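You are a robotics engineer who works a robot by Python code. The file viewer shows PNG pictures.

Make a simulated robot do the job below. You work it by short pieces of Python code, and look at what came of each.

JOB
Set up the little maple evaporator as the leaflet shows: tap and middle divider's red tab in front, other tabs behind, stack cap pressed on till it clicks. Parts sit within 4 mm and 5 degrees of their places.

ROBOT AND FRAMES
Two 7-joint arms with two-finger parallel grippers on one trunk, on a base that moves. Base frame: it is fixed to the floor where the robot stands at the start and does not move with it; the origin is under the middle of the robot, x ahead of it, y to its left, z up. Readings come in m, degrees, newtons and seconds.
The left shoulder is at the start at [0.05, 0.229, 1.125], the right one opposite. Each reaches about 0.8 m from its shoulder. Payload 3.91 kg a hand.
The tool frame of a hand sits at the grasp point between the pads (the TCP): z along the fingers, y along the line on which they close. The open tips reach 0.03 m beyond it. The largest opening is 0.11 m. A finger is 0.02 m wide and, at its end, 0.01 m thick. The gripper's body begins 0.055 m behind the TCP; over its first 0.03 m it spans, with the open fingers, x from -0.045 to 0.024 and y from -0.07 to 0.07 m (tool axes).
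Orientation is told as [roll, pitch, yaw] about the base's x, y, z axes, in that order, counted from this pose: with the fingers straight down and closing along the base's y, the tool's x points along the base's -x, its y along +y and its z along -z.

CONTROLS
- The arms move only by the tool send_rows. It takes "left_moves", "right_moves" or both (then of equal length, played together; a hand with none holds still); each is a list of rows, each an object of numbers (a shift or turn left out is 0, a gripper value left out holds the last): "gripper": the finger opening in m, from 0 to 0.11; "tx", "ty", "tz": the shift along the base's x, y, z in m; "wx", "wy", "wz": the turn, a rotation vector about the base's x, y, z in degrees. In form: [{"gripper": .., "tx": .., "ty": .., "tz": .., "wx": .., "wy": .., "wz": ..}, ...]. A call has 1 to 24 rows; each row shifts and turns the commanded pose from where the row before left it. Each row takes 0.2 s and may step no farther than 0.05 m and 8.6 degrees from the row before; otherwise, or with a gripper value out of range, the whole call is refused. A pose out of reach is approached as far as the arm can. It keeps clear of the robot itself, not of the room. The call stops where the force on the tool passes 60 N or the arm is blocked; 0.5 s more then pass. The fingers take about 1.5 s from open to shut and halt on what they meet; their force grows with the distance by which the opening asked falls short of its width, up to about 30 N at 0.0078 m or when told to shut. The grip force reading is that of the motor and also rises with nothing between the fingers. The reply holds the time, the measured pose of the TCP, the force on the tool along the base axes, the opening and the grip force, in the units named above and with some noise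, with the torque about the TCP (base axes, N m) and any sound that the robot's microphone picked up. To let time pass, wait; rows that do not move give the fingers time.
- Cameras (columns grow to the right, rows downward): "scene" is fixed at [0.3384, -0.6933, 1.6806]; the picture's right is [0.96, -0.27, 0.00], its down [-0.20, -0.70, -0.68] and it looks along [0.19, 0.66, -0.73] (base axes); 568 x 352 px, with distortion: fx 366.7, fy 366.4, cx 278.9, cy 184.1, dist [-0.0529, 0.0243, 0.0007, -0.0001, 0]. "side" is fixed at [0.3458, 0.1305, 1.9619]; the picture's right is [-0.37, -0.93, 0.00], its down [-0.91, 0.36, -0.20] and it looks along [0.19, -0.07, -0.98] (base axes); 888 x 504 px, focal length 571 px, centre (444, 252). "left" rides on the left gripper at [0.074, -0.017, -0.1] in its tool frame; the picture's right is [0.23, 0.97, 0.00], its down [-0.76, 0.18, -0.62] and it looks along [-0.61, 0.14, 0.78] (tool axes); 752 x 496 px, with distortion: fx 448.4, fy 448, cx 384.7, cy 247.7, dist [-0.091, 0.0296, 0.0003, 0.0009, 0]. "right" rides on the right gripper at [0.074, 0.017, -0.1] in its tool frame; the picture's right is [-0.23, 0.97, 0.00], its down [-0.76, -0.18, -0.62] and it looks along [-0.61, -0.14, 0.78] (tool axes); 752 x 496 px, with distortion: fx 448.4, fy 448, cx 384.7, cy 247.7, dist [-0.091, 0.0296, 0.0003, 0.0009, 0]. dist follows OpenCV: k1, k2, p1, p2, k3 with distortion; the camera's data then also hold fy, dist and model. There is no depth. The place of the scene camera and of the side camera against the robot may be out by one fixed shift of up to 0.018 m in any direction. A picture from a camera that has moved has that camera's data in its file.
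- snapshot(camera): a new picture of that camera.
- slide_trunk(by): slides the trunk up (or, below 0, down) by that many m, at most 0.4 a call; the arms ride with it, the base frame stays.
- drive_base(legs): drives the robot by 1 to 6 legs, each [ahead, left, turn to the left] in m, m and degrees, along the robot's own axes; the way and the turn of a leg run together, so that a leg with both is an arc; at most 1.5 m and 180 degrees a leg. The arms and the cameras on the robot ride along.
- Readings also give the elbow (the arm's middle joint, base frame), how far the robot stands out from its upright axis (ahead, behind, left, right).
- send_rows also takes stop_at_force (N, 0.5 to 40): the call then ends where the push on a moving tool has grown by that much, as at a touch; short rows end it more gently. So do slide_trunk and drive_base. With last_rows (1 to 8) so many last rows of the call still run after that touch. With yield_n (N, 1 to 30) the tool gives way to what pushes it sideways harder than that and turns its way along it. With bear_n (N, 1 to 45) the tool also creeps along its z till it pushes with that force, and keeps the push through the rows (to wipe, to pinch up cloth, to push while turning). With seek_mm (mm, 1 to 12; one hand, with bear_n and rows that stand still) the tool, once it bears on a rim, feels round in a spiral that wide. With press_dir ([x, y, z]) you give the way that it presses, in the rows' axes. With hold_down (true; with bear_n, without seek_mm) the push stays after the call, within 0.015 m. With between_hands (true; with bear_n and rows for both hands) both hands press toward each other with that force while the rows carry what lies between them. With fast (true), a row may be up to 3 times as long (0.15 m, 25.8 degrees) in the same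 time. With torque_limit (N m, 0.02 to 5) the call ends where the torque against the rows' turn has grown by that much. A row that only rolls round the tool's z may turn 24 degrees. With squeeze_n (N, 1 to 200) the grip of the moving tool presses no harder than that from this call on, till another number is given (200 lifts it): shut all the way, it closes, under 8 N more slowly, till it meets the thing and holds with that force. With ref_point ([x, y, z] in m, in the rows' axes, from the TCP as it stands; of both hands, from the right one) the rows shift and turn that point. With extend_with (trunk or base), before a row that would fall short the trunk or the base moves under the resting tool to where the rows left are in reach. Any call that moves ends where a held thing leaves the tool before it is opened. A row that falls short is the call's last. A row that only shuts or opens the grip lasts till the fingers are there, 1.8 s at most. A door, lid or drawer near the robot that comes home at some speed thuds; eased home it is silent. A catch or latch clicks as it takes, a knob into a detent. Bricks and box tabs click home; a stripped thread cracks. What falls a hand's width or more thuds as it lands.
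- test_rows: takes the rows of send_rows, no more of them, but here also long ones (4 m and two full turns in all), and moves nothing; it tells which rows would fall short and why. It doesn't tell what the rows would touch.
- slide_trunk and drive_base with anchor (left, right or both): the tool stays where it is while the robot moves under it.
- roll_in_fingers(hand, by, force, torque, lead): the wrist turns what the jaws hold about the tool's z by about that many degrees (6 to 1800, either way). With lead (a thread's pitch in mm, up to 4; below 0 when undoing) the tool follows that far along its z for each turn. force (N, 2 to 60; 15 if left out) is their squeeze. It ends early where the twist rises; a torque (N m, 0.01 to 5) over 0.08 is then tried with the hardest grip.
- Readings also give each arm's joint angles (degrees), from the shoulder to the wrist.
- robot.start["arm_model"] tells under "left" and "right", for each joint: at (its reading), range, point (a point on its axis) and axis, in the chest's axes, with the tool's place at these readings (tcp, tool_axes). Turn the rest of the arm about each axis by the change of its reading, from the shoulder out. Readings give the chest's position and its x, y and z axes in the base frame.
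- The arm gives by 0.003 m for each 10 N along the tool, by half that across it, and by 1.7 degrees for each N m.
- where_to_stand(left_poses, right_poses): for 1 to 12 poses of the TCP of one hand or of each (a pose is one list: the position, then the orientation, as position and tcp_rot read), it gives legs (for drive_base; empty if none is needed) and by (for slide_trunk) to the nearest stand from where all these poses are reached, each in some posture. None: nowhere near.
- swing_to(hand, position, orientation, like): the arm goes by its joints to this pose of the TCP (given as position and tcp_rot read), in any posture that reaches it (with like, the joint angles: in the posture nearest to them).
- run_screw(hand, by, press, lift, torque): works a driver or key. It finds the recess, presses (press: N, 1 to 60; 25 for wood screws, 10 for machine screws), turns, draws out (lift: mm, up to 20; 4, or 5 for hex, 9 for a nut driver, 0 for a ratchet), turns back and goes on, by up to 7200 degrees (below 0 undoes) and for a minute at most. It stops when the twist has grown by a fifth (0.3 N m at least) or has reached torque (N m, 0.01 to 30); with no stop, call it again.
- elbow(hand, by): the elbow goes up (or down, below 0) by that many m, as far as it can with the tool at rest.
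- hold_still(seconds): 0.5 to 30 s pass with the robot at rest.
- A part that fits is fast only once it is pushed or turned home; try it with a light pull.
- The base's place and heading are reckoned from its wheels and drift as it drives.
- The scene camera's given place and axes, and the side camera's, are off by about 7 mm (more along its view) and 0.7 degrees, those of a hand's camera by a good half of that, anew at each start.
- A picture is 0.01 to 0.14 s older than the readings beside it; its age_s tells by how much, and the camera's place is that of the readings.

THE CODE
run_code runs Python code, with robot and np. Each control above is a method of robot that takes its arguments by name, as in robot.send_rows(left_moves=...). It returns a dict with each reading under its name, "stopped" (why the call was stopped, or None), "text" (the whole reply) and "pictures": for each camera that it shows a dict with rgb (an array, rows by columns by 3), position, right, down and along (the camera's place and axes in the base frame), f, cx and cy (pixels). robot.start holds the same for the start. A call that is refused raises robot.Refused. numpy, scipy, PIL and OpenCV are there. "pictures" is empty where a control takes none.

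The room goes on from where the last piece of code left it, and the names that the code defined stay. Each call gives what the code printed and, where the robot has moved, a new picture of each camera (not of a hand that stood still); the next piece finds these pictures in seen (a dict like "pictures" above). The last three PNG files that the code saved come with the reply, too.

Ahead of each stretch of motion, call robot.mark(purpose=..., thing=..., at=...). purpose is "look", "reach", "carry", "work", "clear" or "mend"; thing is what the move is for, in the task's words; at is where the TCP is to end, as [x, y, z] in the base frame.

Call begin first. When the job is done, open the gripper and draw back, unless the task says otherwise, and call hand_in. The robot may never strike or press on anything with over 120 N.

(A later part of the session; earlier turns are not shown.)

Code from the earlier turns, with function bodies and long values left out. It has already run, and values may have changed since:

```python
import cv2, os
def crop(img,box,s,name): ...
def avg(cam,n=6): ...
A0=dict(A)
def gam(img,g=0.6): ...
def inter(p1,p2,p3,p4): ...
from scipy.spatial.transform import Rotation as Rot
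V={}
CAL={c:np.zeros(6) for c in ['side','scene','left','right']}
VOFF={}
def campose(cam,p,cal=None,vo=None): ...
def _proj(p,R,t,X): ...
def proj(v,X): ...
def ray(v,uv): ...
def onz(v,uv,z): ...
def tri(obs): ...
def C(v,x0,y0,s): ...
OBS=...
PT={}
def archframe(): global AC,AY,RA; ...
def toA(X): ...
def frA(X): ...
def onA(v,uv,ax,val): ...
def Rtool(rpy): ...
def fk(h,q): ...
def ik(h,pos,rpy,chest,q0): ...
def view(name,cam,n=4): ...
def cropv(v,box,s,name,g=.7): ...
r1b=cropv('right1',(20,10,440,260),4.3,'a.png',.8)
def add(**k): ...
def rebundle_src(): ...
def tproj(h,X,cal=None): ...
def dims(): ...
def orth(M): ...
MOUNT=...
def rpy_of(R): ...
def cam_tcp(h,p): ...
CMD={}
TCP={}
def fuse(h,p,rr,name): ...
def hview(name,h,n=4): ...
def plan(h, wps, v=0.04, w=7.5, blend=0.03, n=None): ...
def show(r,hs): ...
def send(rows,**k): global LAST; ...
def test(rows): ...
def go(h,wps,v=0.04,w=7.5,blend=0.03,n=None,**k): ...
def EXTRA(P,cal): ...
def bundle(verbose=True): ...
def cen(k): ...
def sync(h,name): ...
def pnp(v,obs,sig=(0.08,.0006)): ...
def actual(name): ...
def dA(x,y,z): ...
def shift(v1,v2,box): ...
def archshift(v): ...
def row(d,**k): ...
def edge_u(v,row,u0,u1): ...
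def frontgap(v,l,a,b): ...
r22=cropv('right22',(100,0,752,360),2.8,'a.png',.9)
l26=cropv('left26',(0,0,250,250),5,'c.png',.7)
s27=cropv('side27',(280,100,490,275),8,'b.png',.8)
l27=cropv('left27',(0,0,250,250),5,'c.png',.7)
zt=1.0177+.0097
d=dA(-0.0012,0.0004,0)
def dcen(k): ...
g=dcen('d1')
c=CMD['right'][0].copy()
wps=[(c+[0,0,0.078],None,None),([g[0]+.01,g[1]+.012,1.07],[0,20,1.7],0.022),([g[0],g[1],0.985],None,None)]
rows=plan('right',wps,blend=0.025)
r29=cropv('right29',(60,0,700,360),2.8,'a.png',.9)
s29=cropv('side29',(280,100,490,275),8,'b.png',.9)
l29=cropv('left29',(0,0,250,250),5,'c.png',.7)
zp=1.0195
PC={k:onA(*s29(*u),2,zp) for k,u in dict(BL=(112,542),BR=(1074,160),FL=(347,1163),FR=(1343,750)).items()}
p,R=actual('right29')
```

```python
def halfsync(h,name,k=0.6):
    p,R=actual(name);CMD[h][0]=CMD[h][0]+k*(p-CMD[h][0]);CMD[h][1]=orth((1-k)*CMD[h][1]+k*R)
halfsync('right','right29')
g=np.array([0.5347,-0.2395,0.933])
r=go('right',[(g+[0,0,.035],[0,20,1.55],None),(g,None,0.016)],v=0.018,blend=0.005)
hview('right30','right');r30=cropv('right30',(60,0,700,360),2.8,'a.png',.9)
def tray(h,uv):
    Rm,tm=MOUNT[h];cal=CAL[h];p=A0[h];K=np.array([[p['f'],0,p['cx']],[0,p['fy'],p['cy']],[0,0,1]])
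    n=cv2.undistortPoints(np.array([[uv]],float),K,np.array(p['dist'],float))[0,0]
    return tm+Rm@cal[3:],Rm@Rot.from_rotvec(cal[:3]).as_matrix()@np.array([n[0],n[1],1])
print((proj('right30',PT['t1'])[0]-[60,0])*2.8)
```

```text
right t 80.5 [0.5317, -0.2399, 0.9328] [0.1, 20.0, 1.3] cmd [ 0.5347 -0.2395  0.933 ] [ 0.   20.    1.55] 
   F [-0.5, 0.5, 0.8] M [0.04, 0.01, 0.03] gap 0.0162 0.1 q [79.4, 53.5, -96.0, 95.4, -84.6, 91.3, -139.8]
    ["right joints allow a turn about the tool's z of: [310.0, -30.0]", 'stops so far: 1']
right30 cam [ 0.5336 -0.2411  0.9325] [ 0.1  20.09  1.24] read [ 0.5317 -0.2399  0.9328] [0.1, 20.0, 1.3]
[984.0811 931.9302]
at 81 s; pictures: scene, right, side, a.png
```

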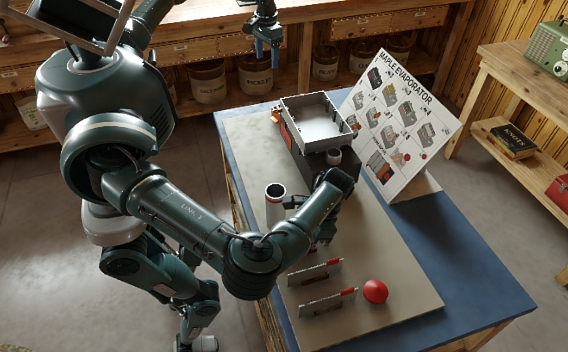

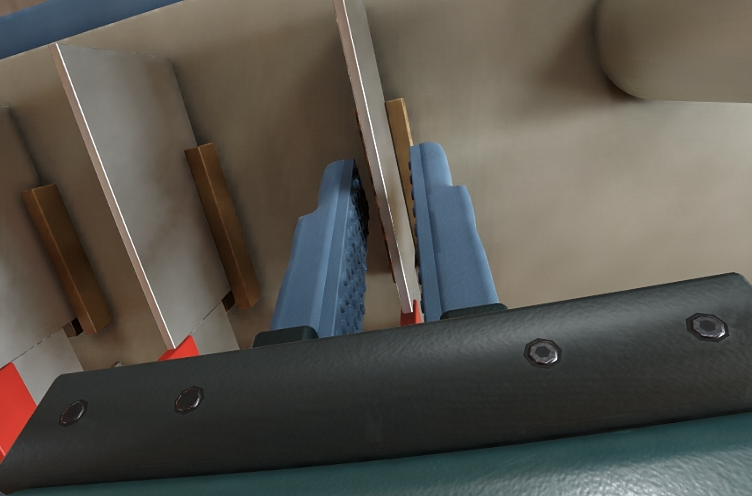

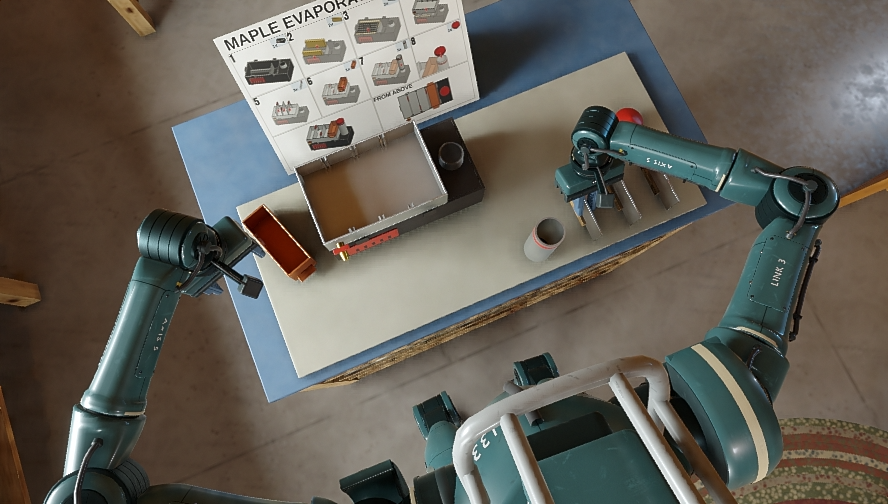

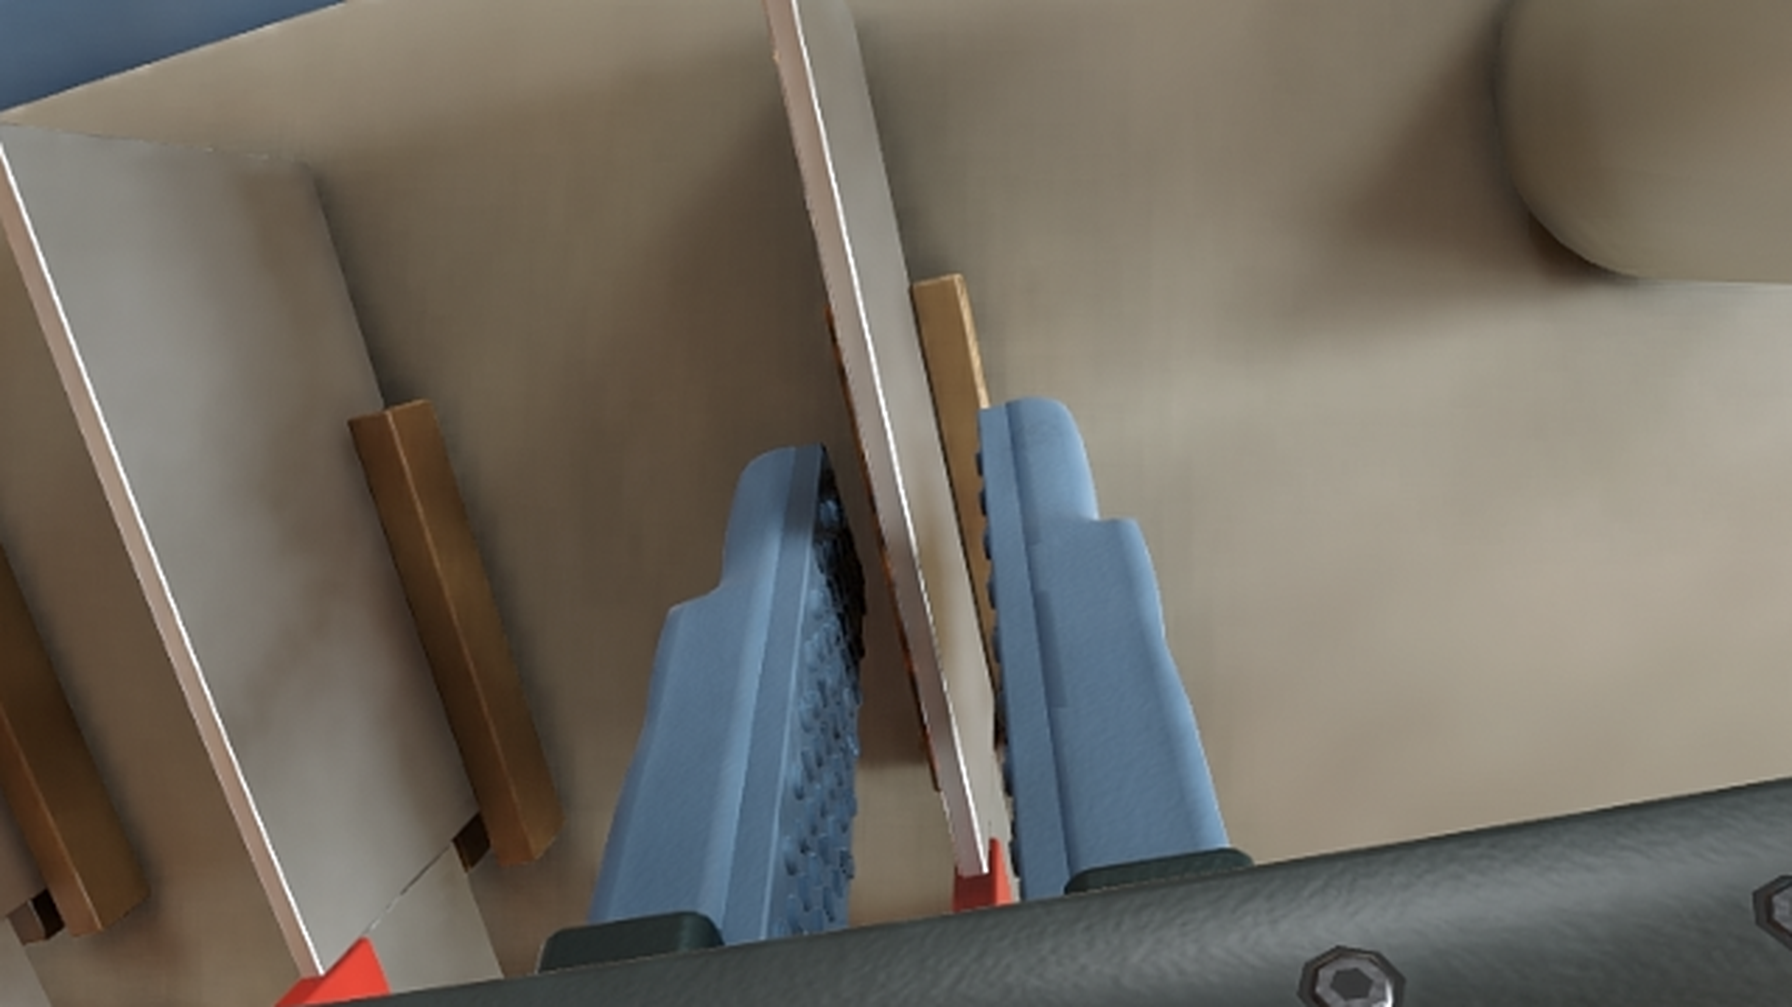

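```python
PT['w2']=tri([r29(510,357),r1b(921,424)])
pnp('right30',[('d2F',('right30',np.array([54.3,43.0]))),('d2Fb',r30(310,164))])
p,R=actual('right30');print(p,rpy_of(R),onz(*r30(778,0),.931),onz(*r30(972,874),.931))
DV=R.T@(dcen('d1')-p);print('divider top centre in tool',DV,dcen('d1')-p)
r=send({'right':[{'gripper':0.0}]})
hview('right31','right')
tgt=frA([0.0008+0.002,0.0425,1.10])
robot.mark(purpose='carry',thing='middle divider',at=[tgt[0],tgt[1],1.036])
c=CMD['right'][0].copy()
r=go('right',[(c+[0,0,0.04],None,None),(c+[0.02,0.0,0.165],None,None)],v=0.03,blend=0.015)
hview('right32','right');print(shift('right31','right32',(395,290,425,322)))
c=CMD['right'][0].copy()
rows=plan('right',[((c+tgt)/2+[0.0,0,0.015],[0,20,-88.5],None),(tgt,[0,20,-178.45],None)],n=24)
print(max(np.linalg.norm([x['wx'],x['wy'],x['wz']]) for x in rows),test({'right':rows})['text'])
```

```text
pnp [-0.03 -0.02  0.04] [ 1.2 -0.5 -0.5] [ 0.5  0.5 -0.8 -0.3]
[ 0.5339 -0.241   0.9322] [ 0.0653 20.022   1.2983] [ 0.4735 -0.2425  0.931 ] [ 0.5589 -0.2401  0.931 ]
divider top centre in tool [-0.0012  0.002   0.0007] [ 0.0008  0.002  -0.0011]
right t 81.3 [0.5317, -0.2399, 0.9329] [0.1, 20.0, 1.3] cmd [ 0.5347 -0.2395  0.933 ] [ 0.   20.    1.55] 
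   F [0.6, -0.8, 0.2] M [-0.02, -0.02, 0.04] gap 0.0025 30.2 q [79.4, 53.5, -96.0, 95.4, -84.7, 91.3, -139.8]
    ['left_mean force: [-0.28, -0.13, 0.01]', 'right_mean force: [0.1, -0.01, -0.18]', "right joints allow a turn about the tool's z of: [310.0, -30.0]", 'stops so far: 1']
right31 cam [ 0.5336 -0.2411  0.9326] [ 0.09 20.07  1.25] read [ 0.5317 -0.2399  0.9329] [0.1, 20.0, 1.3]
right t 83.4 [0.5515, -0.2395, 1.0983] [0.1, 20.0, 1.3] cmd [ 0.5547 -0.2395  1.098 ] [ 0.   20.    1.55] 
   F [0.5, -0.2, -0.4] M [-0.01, -0.05, 0.04] gap 0.0025 30.4 q [99.8, 52.4, -94.2, 93.5, -70.5, 108.4, -138.0]
    ["right joints allow a turn about the tool's z of: [320.0, -30.0]", 'stops so far: 1']
right32 cam [ 0.5531 -0.2398  1.0972] [ 0.02 20.06  1.28] read [ 0.5515 -0.2395  1.0983] [0.1, 20.0, 1.3]
(0.93, array([-0.03,  0.7 ], dtype=float32))
8.21167883211686 every row is in reach
at 83 s; pictures: scene, right, side
```

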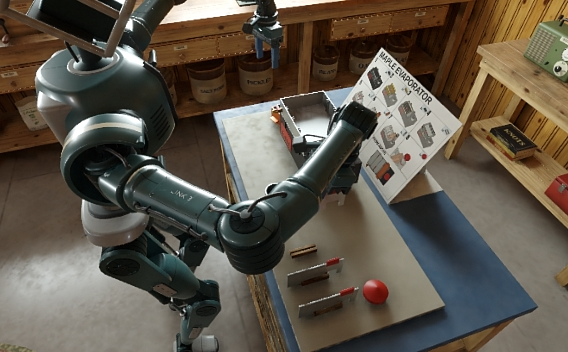

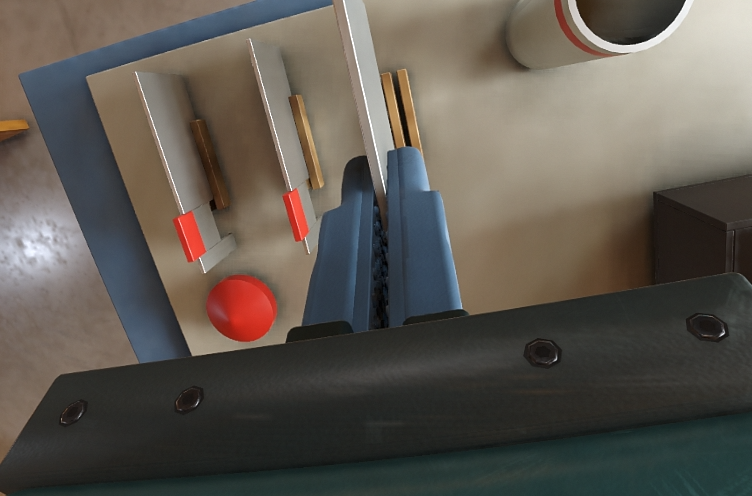

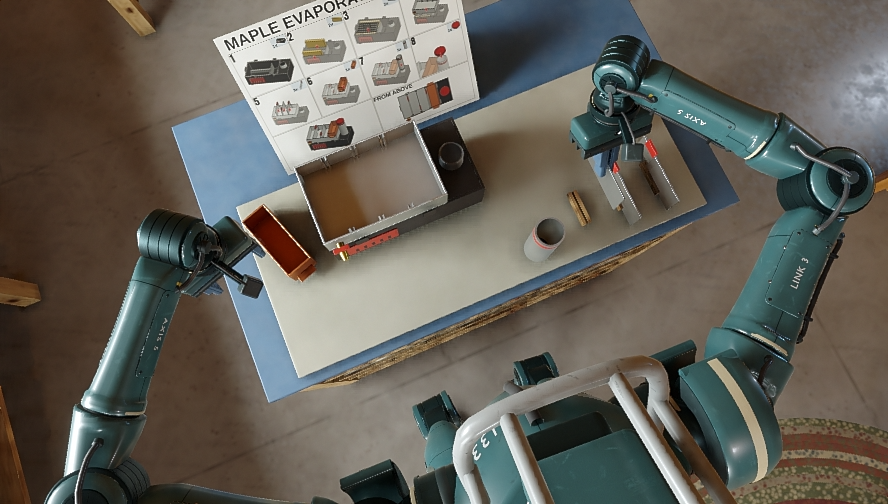

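```python
r=send({'right':rows})
hview('right33','right');view('side33','side');view('scene33','scene')
r33=cropv('right33',(0,0,752,380),2.4,'a.png',.9)
s33=cropv('side33',(280,100,490,275),8,'b.png',.9)
n33=cropv('scene33',(265,50,375,170),10,'c.png',.8)
print(toA(TCP['right33'][0]))
```

```text
right t 88.7 [0.6826, 0.1262, 1.0992] [-0.1, 20.0, -178.6] cmd [0.6866 0.1273 1.1   ] [   0.     20.   -178.45] 
   F [-0.5, -0.4, -0.9] M [-0.02, 0.02, 0.0] gap 0.0025 29.9 q [109.1, -6.2, -109.7, 62.7, -81.2, 71.6, 66.0]
    ["right joints allow a turn about the tool's z of: [110.0, -230.0]", 'stops so far: 1']
right33 cam [0.6838 0.1242 1.0992] [  -0.12   19.98 -178.54] read [0.6826 0.1262 1.0992] [-0.1, 20.0, -178.6]
[-0.0007  0.0405  1.0992]
at 89 s; pictures: scene, right, side, a.png, b.png, c.png
```

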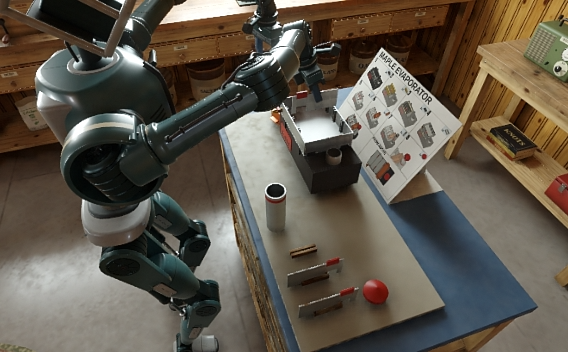

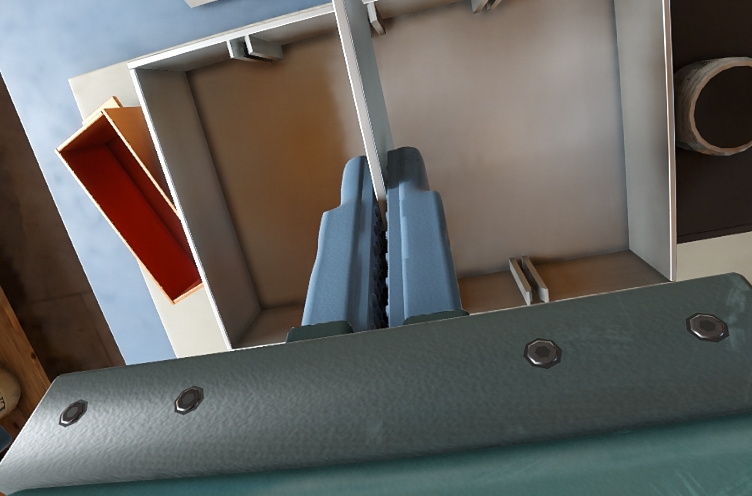

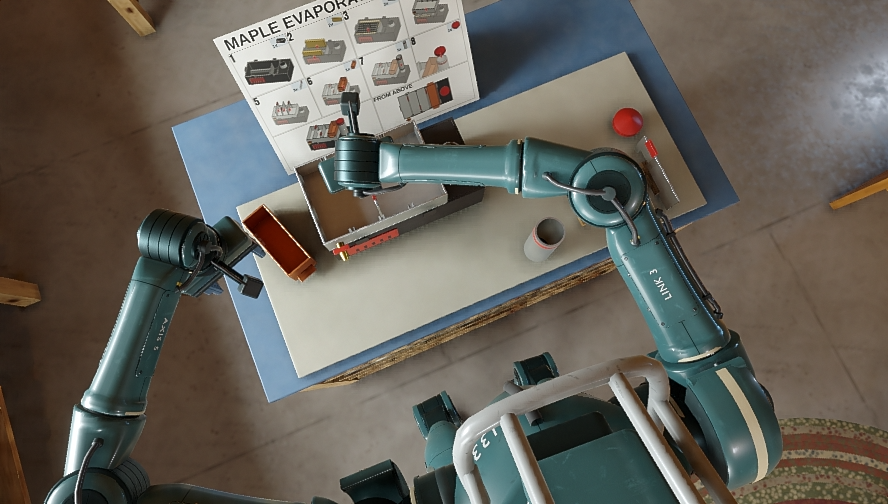

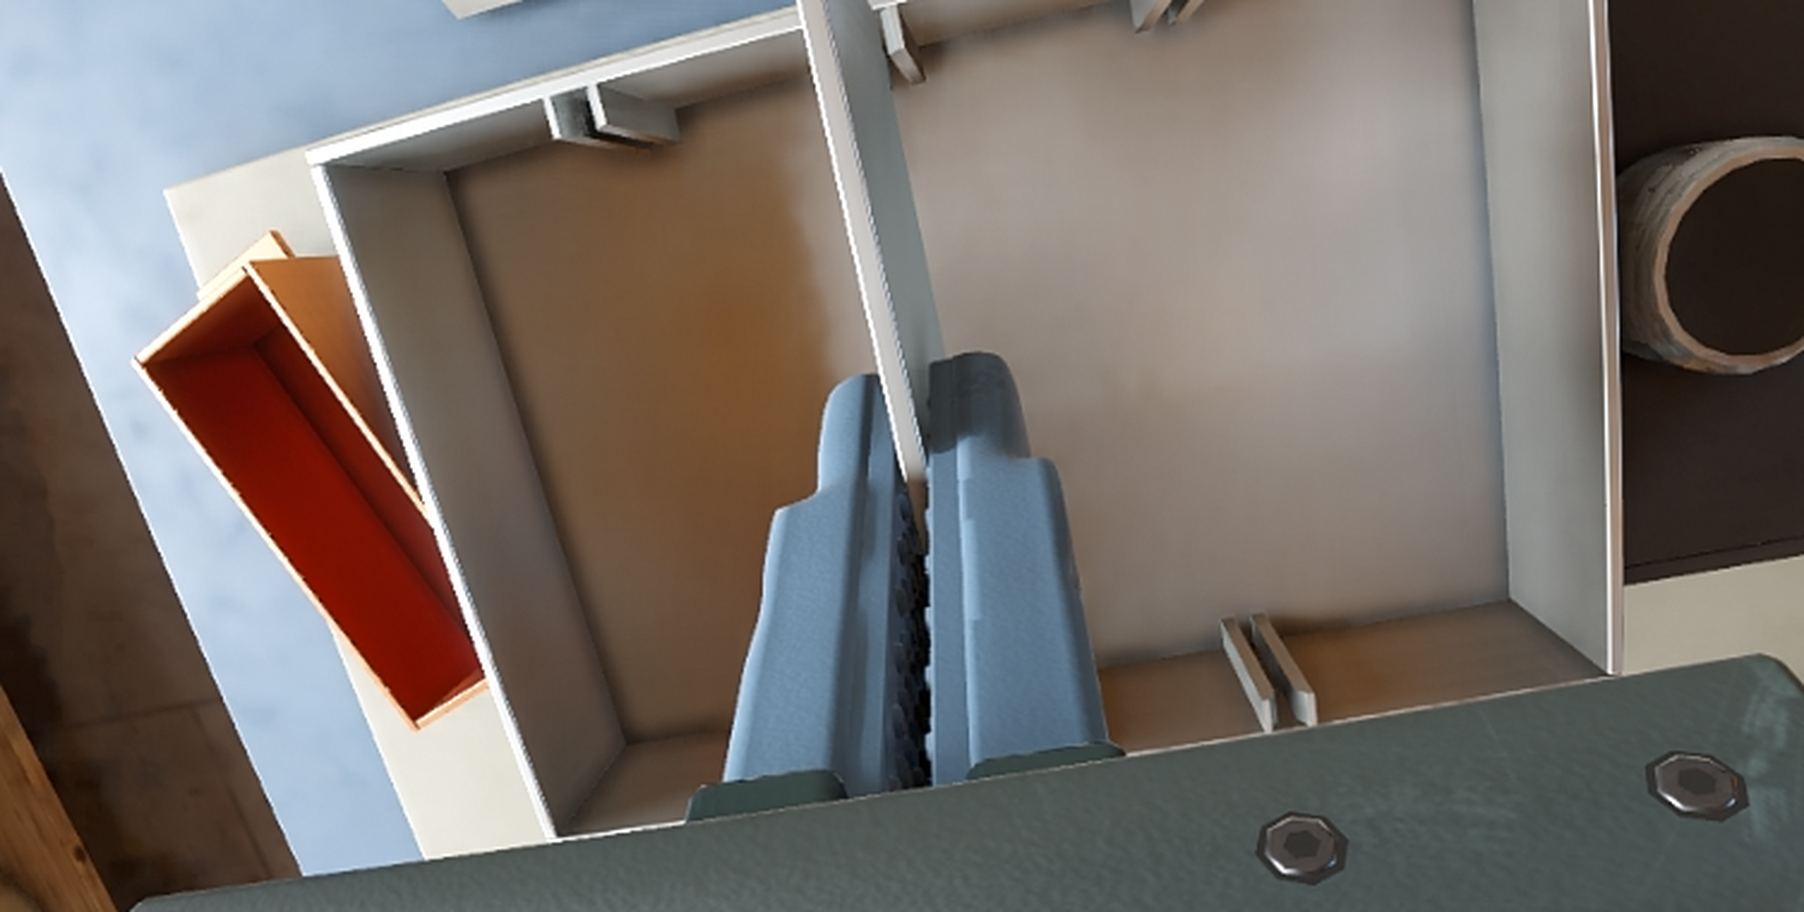

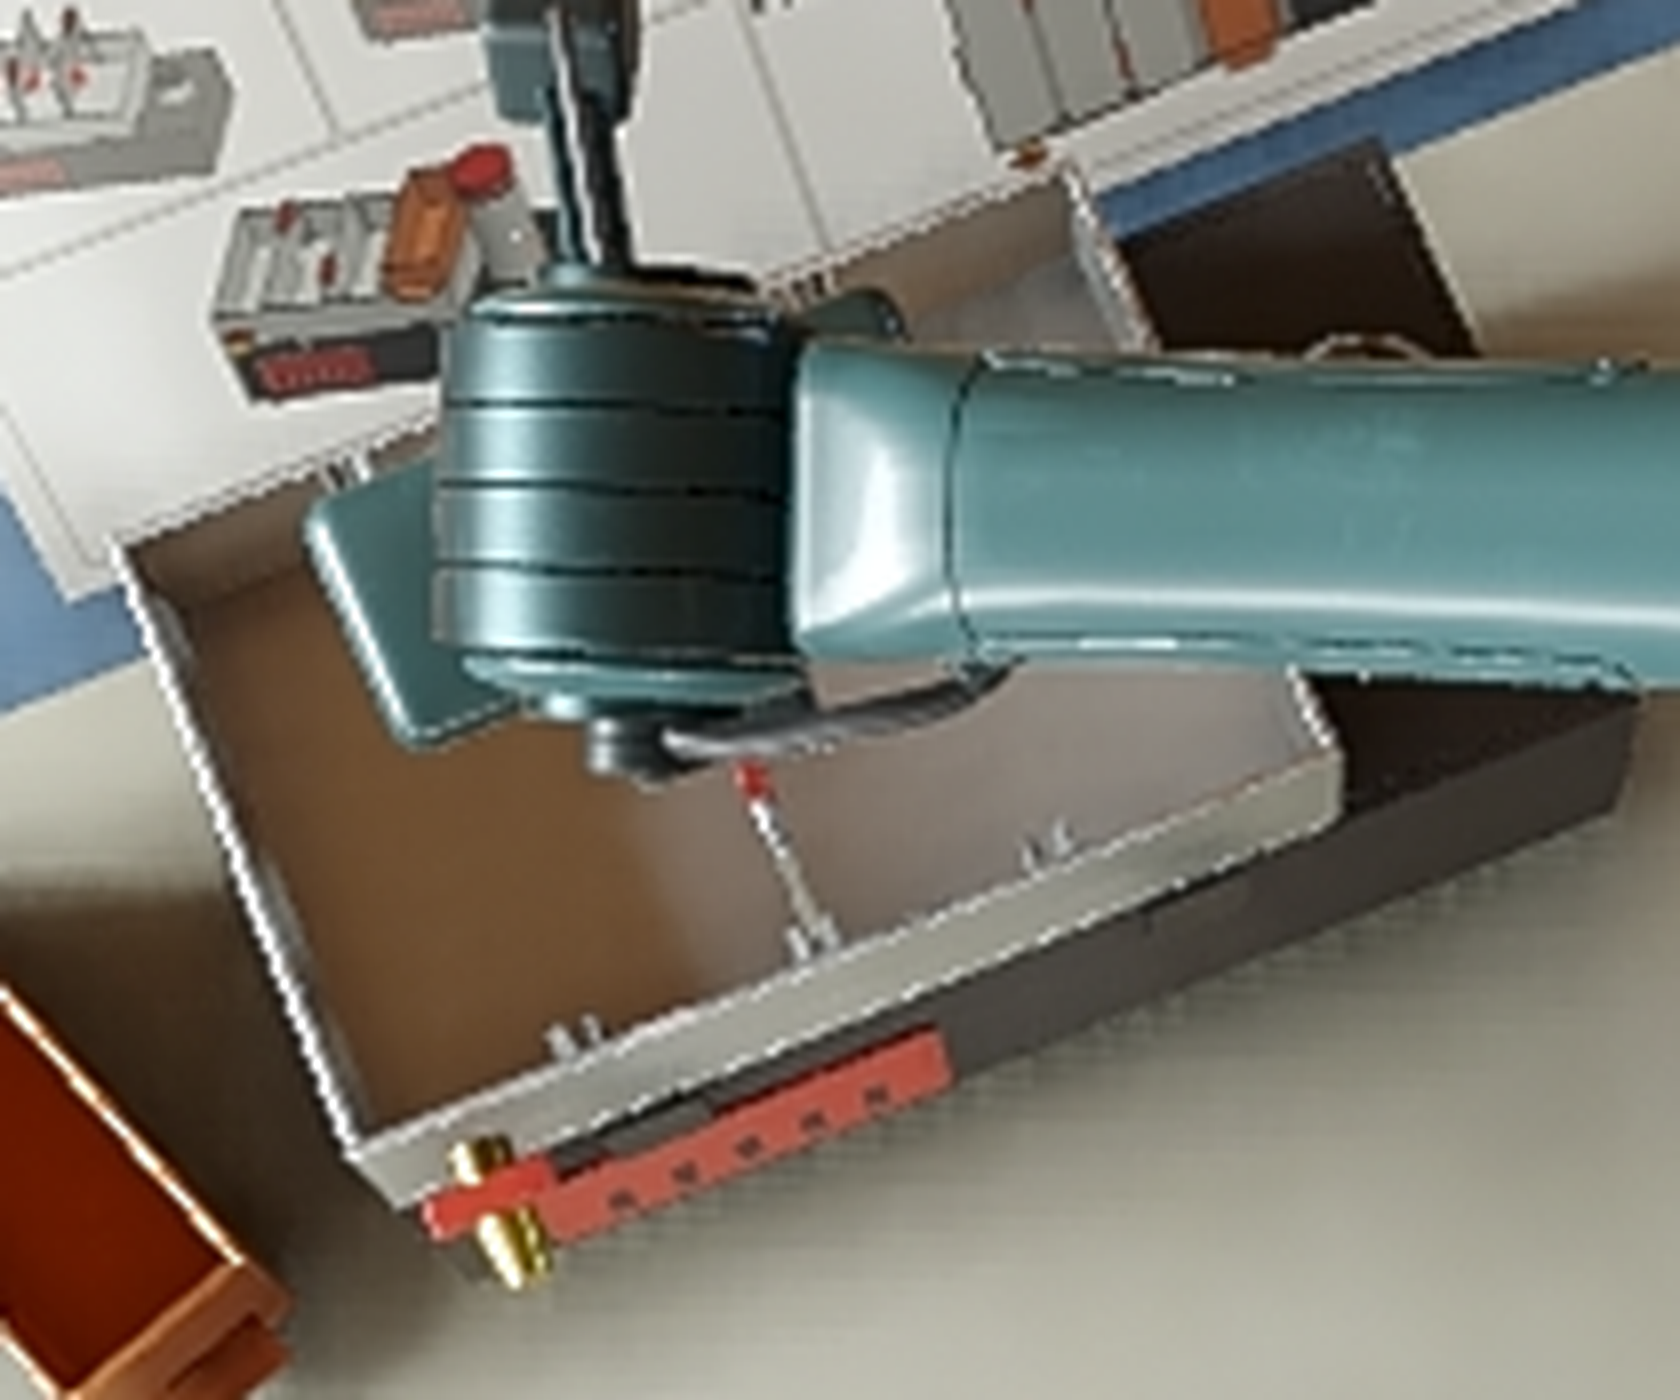

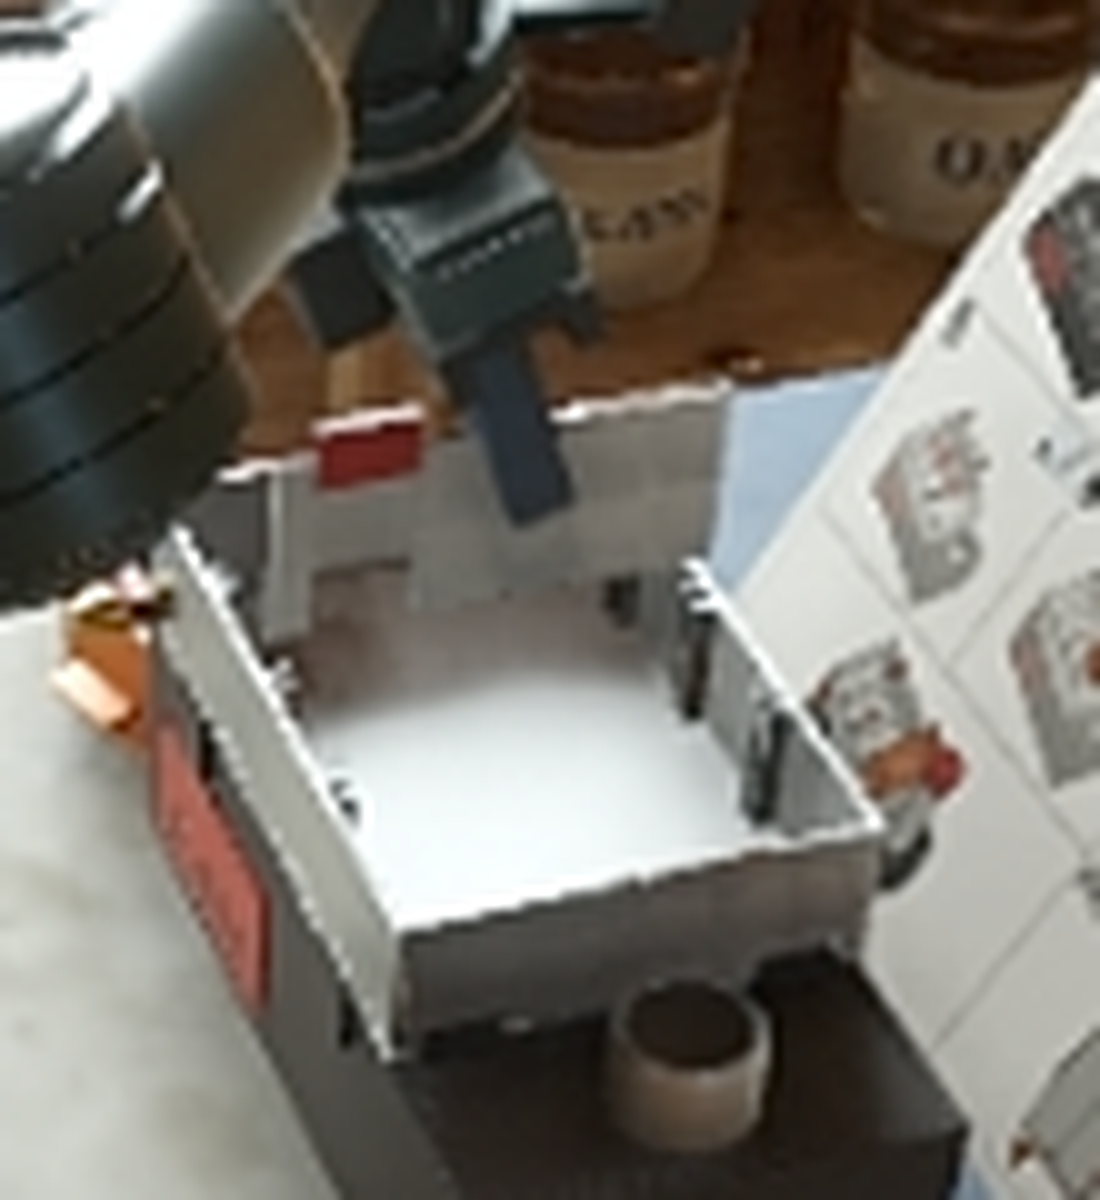

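```python
add(PBL=r33(305,155),matBL=r33(163,191),hBL=r33(133,360),hBR=r33(247,261),hFL=r33(417,730),
    PFR=[s29(1343,750),n33(398,932)],PBR=[s29(1074,160),n33(884,828)],PFL=[s29(347,1163),n33(152,490)],
    S1B=[r33(570,94),s29(343,461)],S3F=[r33(1291,698),s29(1041,831)])
OBS.pop('PFL')
add(matFR=('right32',np.array([85.5,77.3])),d3F=('right32',np.array([136.2,71.8])),d2F=('right32',np.array([250,38.8])),d3B=('right32',np.array([205,274])),d2B=('right32',np.array([308.7,254.5])))
bundle(['P','S','h','d2','d3']);archframe()
p,R=actual('right33');print('tcp A',toA(p),rpy_of(R));zp=1.020
for n,u in [('inner BL',(326,164)),('back inner',(801,27)),('left inner',(561,835)),('inner FR',(1610,674)),('right inner',(1589,0)),('s1 back a',(544,99)),('s1 back b',(595,85)),('s1 tip a',(554,141)),('s1 tip b',(606,128)),('s2 back b',(892,4)),('s2 tip b',(902,46)),('s3 front a',(1266,701)),('s3 front b',(1315,693))]:
    print(n,onA(*r33(*u),2,zp))
for n,u in [('floor BL',(445,171)),('floor FL',(625,742)),('floor FR',(1508,599)),('s3 foot a',(1221,619)),('s3 foot b',(1265,613)),('s2 foot b',(925,80)),('s1 foot b',(680,141))]: print(n,onA(*r33(*u),2,zp-.0465))
print('divider centre',toA(p+R@[DV[0],0,DV[2]]))
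zt=p[2]-.0011
print('side: top F',onA(*s33(770,831),2,zt),'bot F',onA(*s33(808,915),2,zt-.06))
print('scene: top F',onA(*n33(272,466),1,.041),'top B',onA(*n33(728,386),1,.041),'bot F',onA(*n33(268,642),1,.041))
print('hand: top',onA(*r33(811,0),2,zt),onA(*r33(913,465),2,zt),'bottom right face',onA(*r33(870,0),2,zt-.06),onA(*r33(945,355),2,zt-.06))
```

```text
side [ 0.19 -0.25 -0.11] [14.9  3.   6.4]
scene [-0.55  0.05  0.03] [ -0.3   7.9 -22.9]
left [ 0.01 -0.03  0.16] [-2.7  1.  -1.2]
right [-0.06  0.24 -0.35] [-1.3  0.6  2.2]
  left0 [-0.02 -0.   -0.07] [-1.7 -1.2  0.5]
  left1 [-0.01 -0.02  0.04] [0.1 0.4 0.3]
  left11 [-0.01  0.01  0.01] [ 0.2 -0.1 -0.7]
  left14 [-0.05  0.01 -0.07] [ 0.4 -0.5 -0.5]
  left15 [-0.02 -0.    0.01] [ 0.  -0.4 -0.2]
  left18 [ 0.02  0.01 -0.  ] [-0.2  0.9  0.1]
  left2 [-0.02  0.01 -0.1 ] [ 0.   0.2 -0.2]
  left26 [ 0.02  0.01 -0.03] [-0.2 -0.2 -0.2]
  left3 [-0.01  0.01  0.03] [-0.4 -0.4 -0.2]
  left5 [ 0.01 -0.02  0.03] [ 0.  -0.   0.3]
  left6 [-0.02 -0.    0.03] [-0.2 -0.6 -0.2]
  left8 [-0.   -0.    0.07] [ 0.  -0.5  0.1]
  left9 [-0.01 -0.01 -0.03] [ 0.5 -0.7  0.3]
  right0 [ 0.01 -0.02 -0.08] [-1.6 -0.7  0.1]
  right1 [0.01 0.01 0.03] [-0.2  0.3  0.3]
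  right15 [0.15 0.06 0.04] [-0.6  1.1  0.1]
  right22 [ 0.01  0.04 -0.01] [0.3 1.8 0.2]
  right29 [-0.03 -0.    0.04] [-0.1 -0.5 -0.4]
  right32 [ 0.03 -0.02  0.01] [ 0.3 -0.  -0.1]
  right33 [ 0.06 -0.   -0.07] [0.1 0.6 0.2]
hFL [0.6021 0.323  0.9248] [0.5, 0.2, 0.3, 0.1, 0.2, 0.2, 0.3, 0.6]
hFR [0.6204 0.2734 0.925 ] [0.1, 0.0, 0.7, 0.3]
hBL [0.7321 0.3726 0.925 ] [0.5, 0.6, 1.1, 0.2, 0.2]
hBR [0.7511 0.324  0.9251] [0.1, 0.6, 1.1, 0.2, 0.7]
d2F [ 0.4662 -0.3206  0.9307] [0.5, 0.4, 0.1, 0.5, 0.4, 0.2, 0.3]
d3F [ 0.4685 -0.3999  0.9309] [0.4, 0.3, 0.3, 0.5]
d2B [ 0.6076 -0.3167  0.9309] [0.2, 0.1, 0.6, 0.4]
d3B [ 0.6099 -0.3964  0.9309] [0.2, 0.1, 0.2]
d2Fb [ 0.4662 -0.3204  0.8712] [0.3, 0.8, 0.8, 0.8, 0.3, 0.5]
PBL [0.7557 0.2358 1.0211] [0.2, 0.4, 0.0]
PFR [0.6136 0.0058 1.0219] [0.0, 0.1]
PBR [0.7614 0.0109 1.0215] [0.1, 0.2]
S1B [0.7546 0.1832 1.0208] [0.1, 0.2]
S3F [0.6211 0.0712 1.0207] [0.2, 0.4]
arch [0.6849 0.0846 0.9704] 1.55330459242073
tcp A [-0.0005  0.0415  1.0994] [  -0.1759   19.9903 -178.6645]
inner BL [0.0726 0.1464 1.02  ]
back inner [0.0733 0.0544 1.02  ]
left inner [-0.0704  0.1461  1.02  ]
inner FR [-0.0707 -0.0736  1.02  ]
right inner [ 0.0505 -0.0732  1.02  ]
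s1 back a [0.0729 0.1019 1.02  ]
s1 back b [0.0728 0.0921 1.02  ]
s1 tip a [0.0657 0.1022 1.02  ]
s1 tip b [0.0655 0.0922 1.02  ]
s2 back b [0.0733 0.0385 1.02  ]
s2 tip b [0.0664 0.0383 1.02  ]
s3 front a [-0.0643 -0.0069  1.02  ]
s3 front b [-0.0643 -0.0165  1.02  ]
floor BL [0.0733 0.1472 0.9735]
floor FL [-0.0707  0.1476  0.9735]
floor FR [-0.0715 -0.0734  0.9735]
s3 foot a [-0.0642 -0.0064  0.9735]
s3 foot b [-0.0646 -0.0168  0.9735]
s2 foot b [0.0666 0.038  0.9735]
s1 foot b [0.0665 0.0925 0.9735]
divider centre [-0.0014  0.0415  1.0983]
side: top F [-0.0669  0.0422  1.0983] bot F [-0.0674  0.0416  1.0383]
scene: top F [-0.0721  0.041   1.098 ] top B [0.0685 0.041  1.0974] bot F [-0.0716  0.041   1.0366]
hand: top [0.0598 0.0414 1.0983] [0.0107 0.0414 1.0983] bottom right face [0.0709 0.0405 1.0383] [0.016  0.0403 1.0383]
at 89 s; pictures: none, as the robot has not moved
```

```python
c=CMD['right'][0].copy()
r=go('right',[(c+dA(0.0026,0.0015,-0.015),[0,20,-178.15],None)],v=0.008)
def track(v0,v1,pts,w=9,s=14):
    # follow known 3D points from one hand view to the next and fit the new view's pose
    g0=cv2.cvtColor(V[v0][1]['rgb'],cv2.COLOR_RGB2GRAY).astype(np.float32);g1=cv2.cvtColor(V[v1][1]['rgb'],cv2.COLOR_RGB2GRAY).astype(np.float32);obs=[]
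    VOFF.pop(v1,None)
    for X in pts:
        Q=X+np.array([[0,0,0],[.003,0,0],[0,.003,0]]);a=proj(v0,Q)-.5;b=proj(v1,Q)-.5
        if not(5<b[0,0]<747 and 5<b[0,1]<400): continue
        M=cv2.getAffineTransform(a.astype(np.float32),b.astype(np.float32));W=cv2.warpAffine(g0,M,(752,496),flags=cv2.INTER_CUBIC,borderMode=cv2.BORDER_REPLICATE)
        up=lambda im:cv2.resize(im,None,fx=4,fy=4,interpolation=cv2.INTER_CUBIC)
        T=up(cv2.getRectSubPix(W,(2*w+1,2*w+1),tuple(map(float,b[0]))));S=up(cv2.getRectSubPix(g1,(2*(w+s)+1,)*2,tuple(map(float,b[0]))))
        m=cv2.matchTemplate(S,T,cv2.TM_CCOEFF_NORMED);_,mx,_,loc=cv2.minMaxLoc(m);d=np.array(loc)/4-s;print('  track',d,round(mx,2))
        if mx>.75: obs.append((X,(v1,b[0]+.5+d)))
    pnp(v1,obs,sig=(0.08,0.001));p,R=actual(v1);print('tcp A',toA(p),rpy_of(R).round(2));return p,R
REF=[onz(*r33(*u),1.020) for u in [(315,160),(570,100),(1291,698),(1612,600)]][:3]
hview('right34','right');p,R=track('right33','right34',REF)
print('divider centre',toA(p+R@[DV[0],0,DV[2]]))
r34=cropv('right34',(0,0,752,380),2.4,'a.png',.9)
```

```text
right t 89.9 [0.6851, 0.127, 1.0838] [-0.1, 20.0, -178.1] cmd [0.6892 0.1288 1.085 ] [   0.     20.   -178.15] 
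   F [-0.1, -0.2, -1.4] M [-0.03, -0.01, 0.01] gap 0.0025 30.2 q [107.5, -6.7, -110.5, 61.9, -82.0, 70.3, 65.6]
    ["right joints allow a turn about the tool's z of: [110.0, -230.0]", 'stops so far: 1']
right34 cam [0.6864 0.1253 1.0838] [   0.02   19.97 -178.  ] read [0.6851 0.127  1.0838] [-0.1, 20.0, -178.1]
  track [6.  0.5] 0.99
  track [5.75 0.75] 1.0
  track [ -3. -14.] 0.61
pnp [ 0.04 -0.01  0.  ] [0.5 1.6 1. ] [-0.2  0.  -0.1 -0. ]
tcp A [0.0025 0.0433 1.0848] [  -0.09   20.   -178.06]
divider centre [0.0017 0.0433 1.0837]
at 90 s; pictures: scene, right, side, a.png
```

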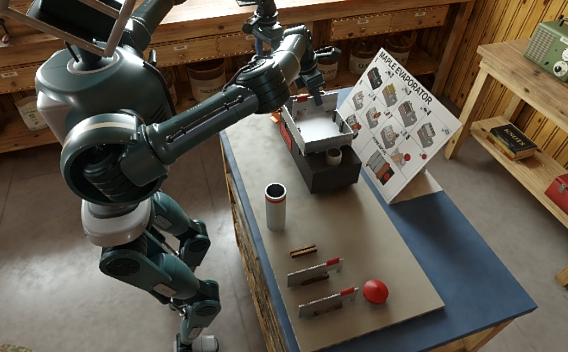

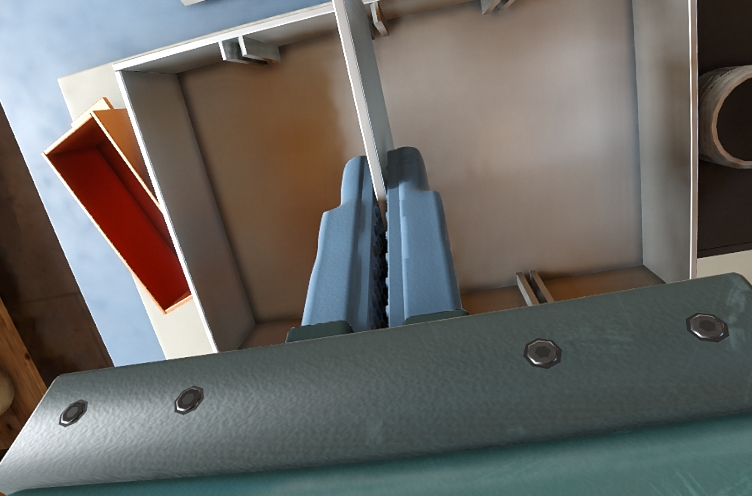

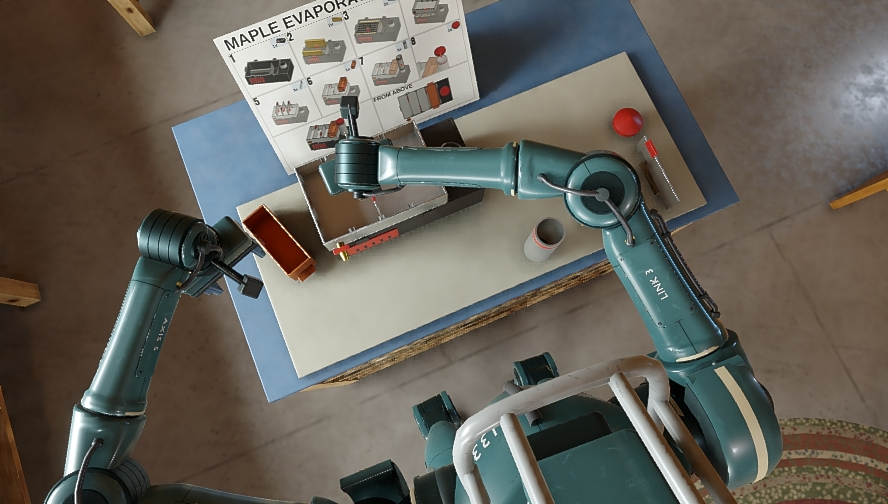

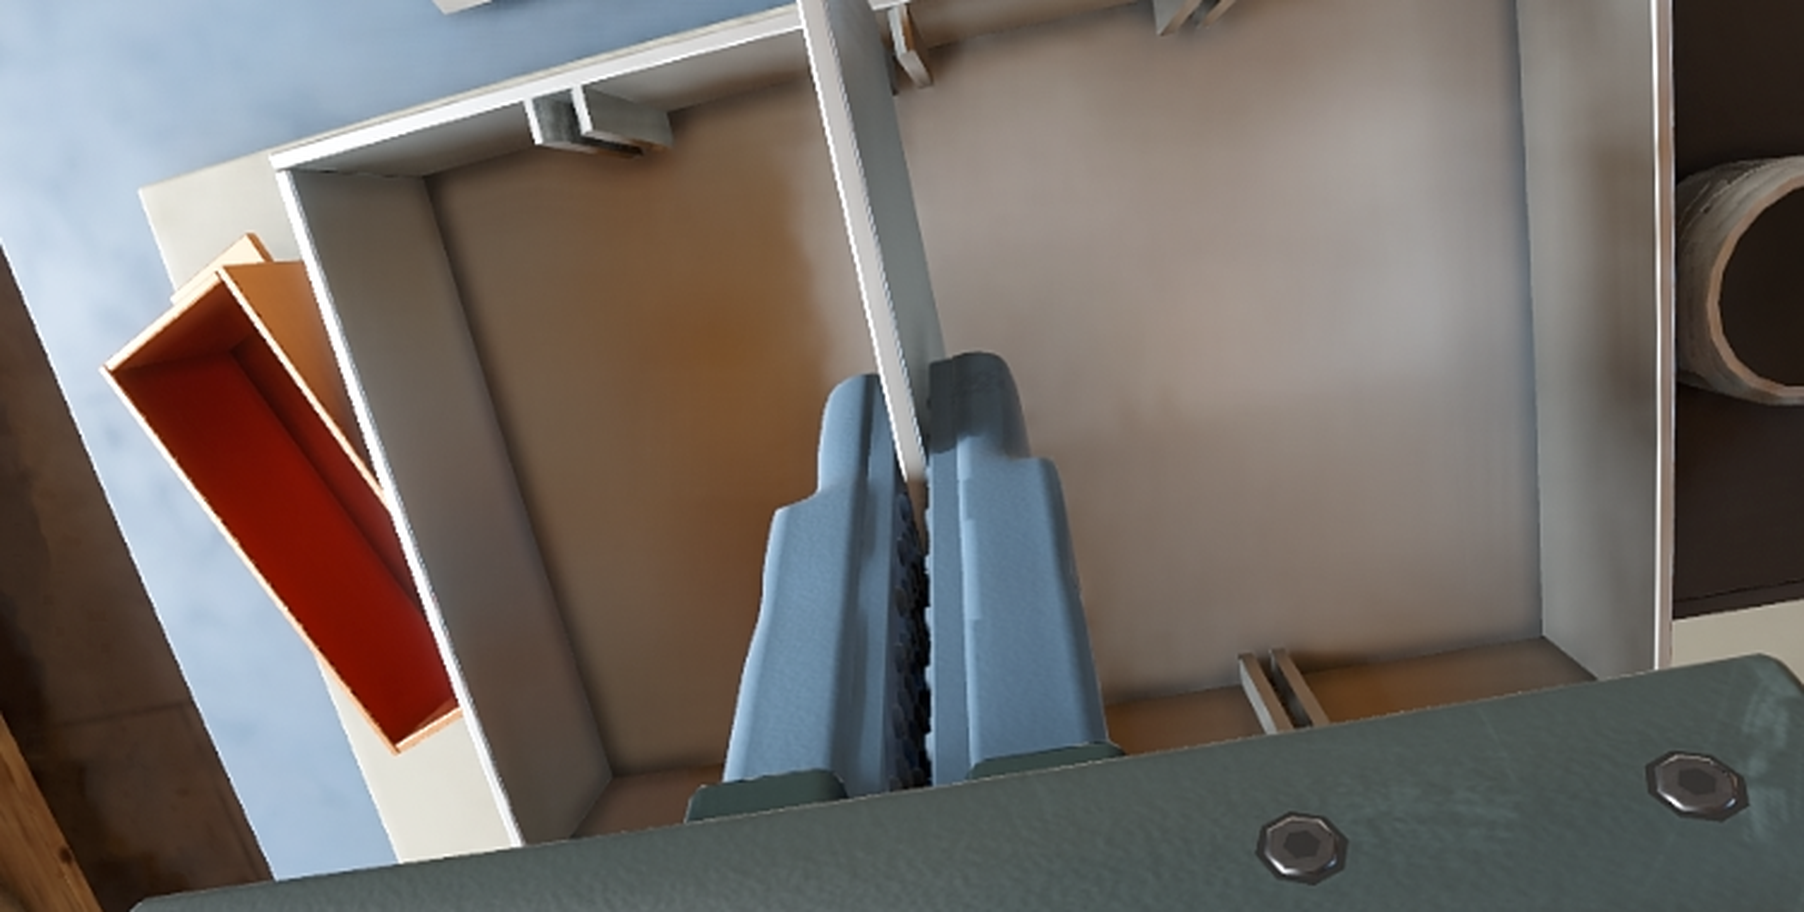

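```python
c=CMD['right'][0].copy();d=dA(-0.0003,-0.0001,0)
r=go('right',[(c+d+[0,0,-0.003],[0,20,-178.35],None),(c+d+[0,0,-0.054],None,None)],v=0.005,blend=0.001,stop_at_force=4)
REF=REF[:2]+[onz(*r33(*u),.9735) for u in [(1243,617),(1508,599)]]
hview('right35','right');p,R=track('right34','right35',REF)
print('divider centre',toA(p+R@[DV[0],0,DV[2]]))
r35=cropv('right35',(0,0,752,380),2.4,'a.png',.9)
```

```text
right t 93.1 [0.6863, 0.1288, 1.0373] [-0.1, 20.0, -178.5] cmd [0.6863 0.1288 1.0373] [  -0.1   20.  -178.5] 
   F [-0.6, -0.9, -0.3] M [-0.03, -0.04, 0.0] gap 0.0025 29.8 q [103.2, -7.5, -113.4, 62.2, -85.2, 66.4, 68.4]
    ["right joints allow a turn about the tool's z of: [100.0, -240.0]", 'stops so far: 1', "stopped in row 13 (right hand): the force on the tool changed by as much as was asked; the commanded pose now lies on the row's line, as far along as the tool got"]
right35 cam [0.687  0.1276 1.0364] [   0.     20.12 -178.52] read [0.6863 0.1288 1.0373] [-0.1, 20.0, -178.5]
  track [ 0.   -0.25] 0.95
  track [-0.75 -0.25] 0.98
  track [-12.25 -14.  ] 0.64
  track [-10.    1.5] 0.46
pnp [ 0.01  0.   -0.  ] [-0.2 -0.3  0.3] [-0.2 -0.   0.2  0. ]
tcp A [0.0027 0.0433 1.0372] [  -0.06   20.06 -178.52]
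divider centre [0.0018 0.0433 1.0361]
at 93 s; pictures: scene, right, side, a.png
```

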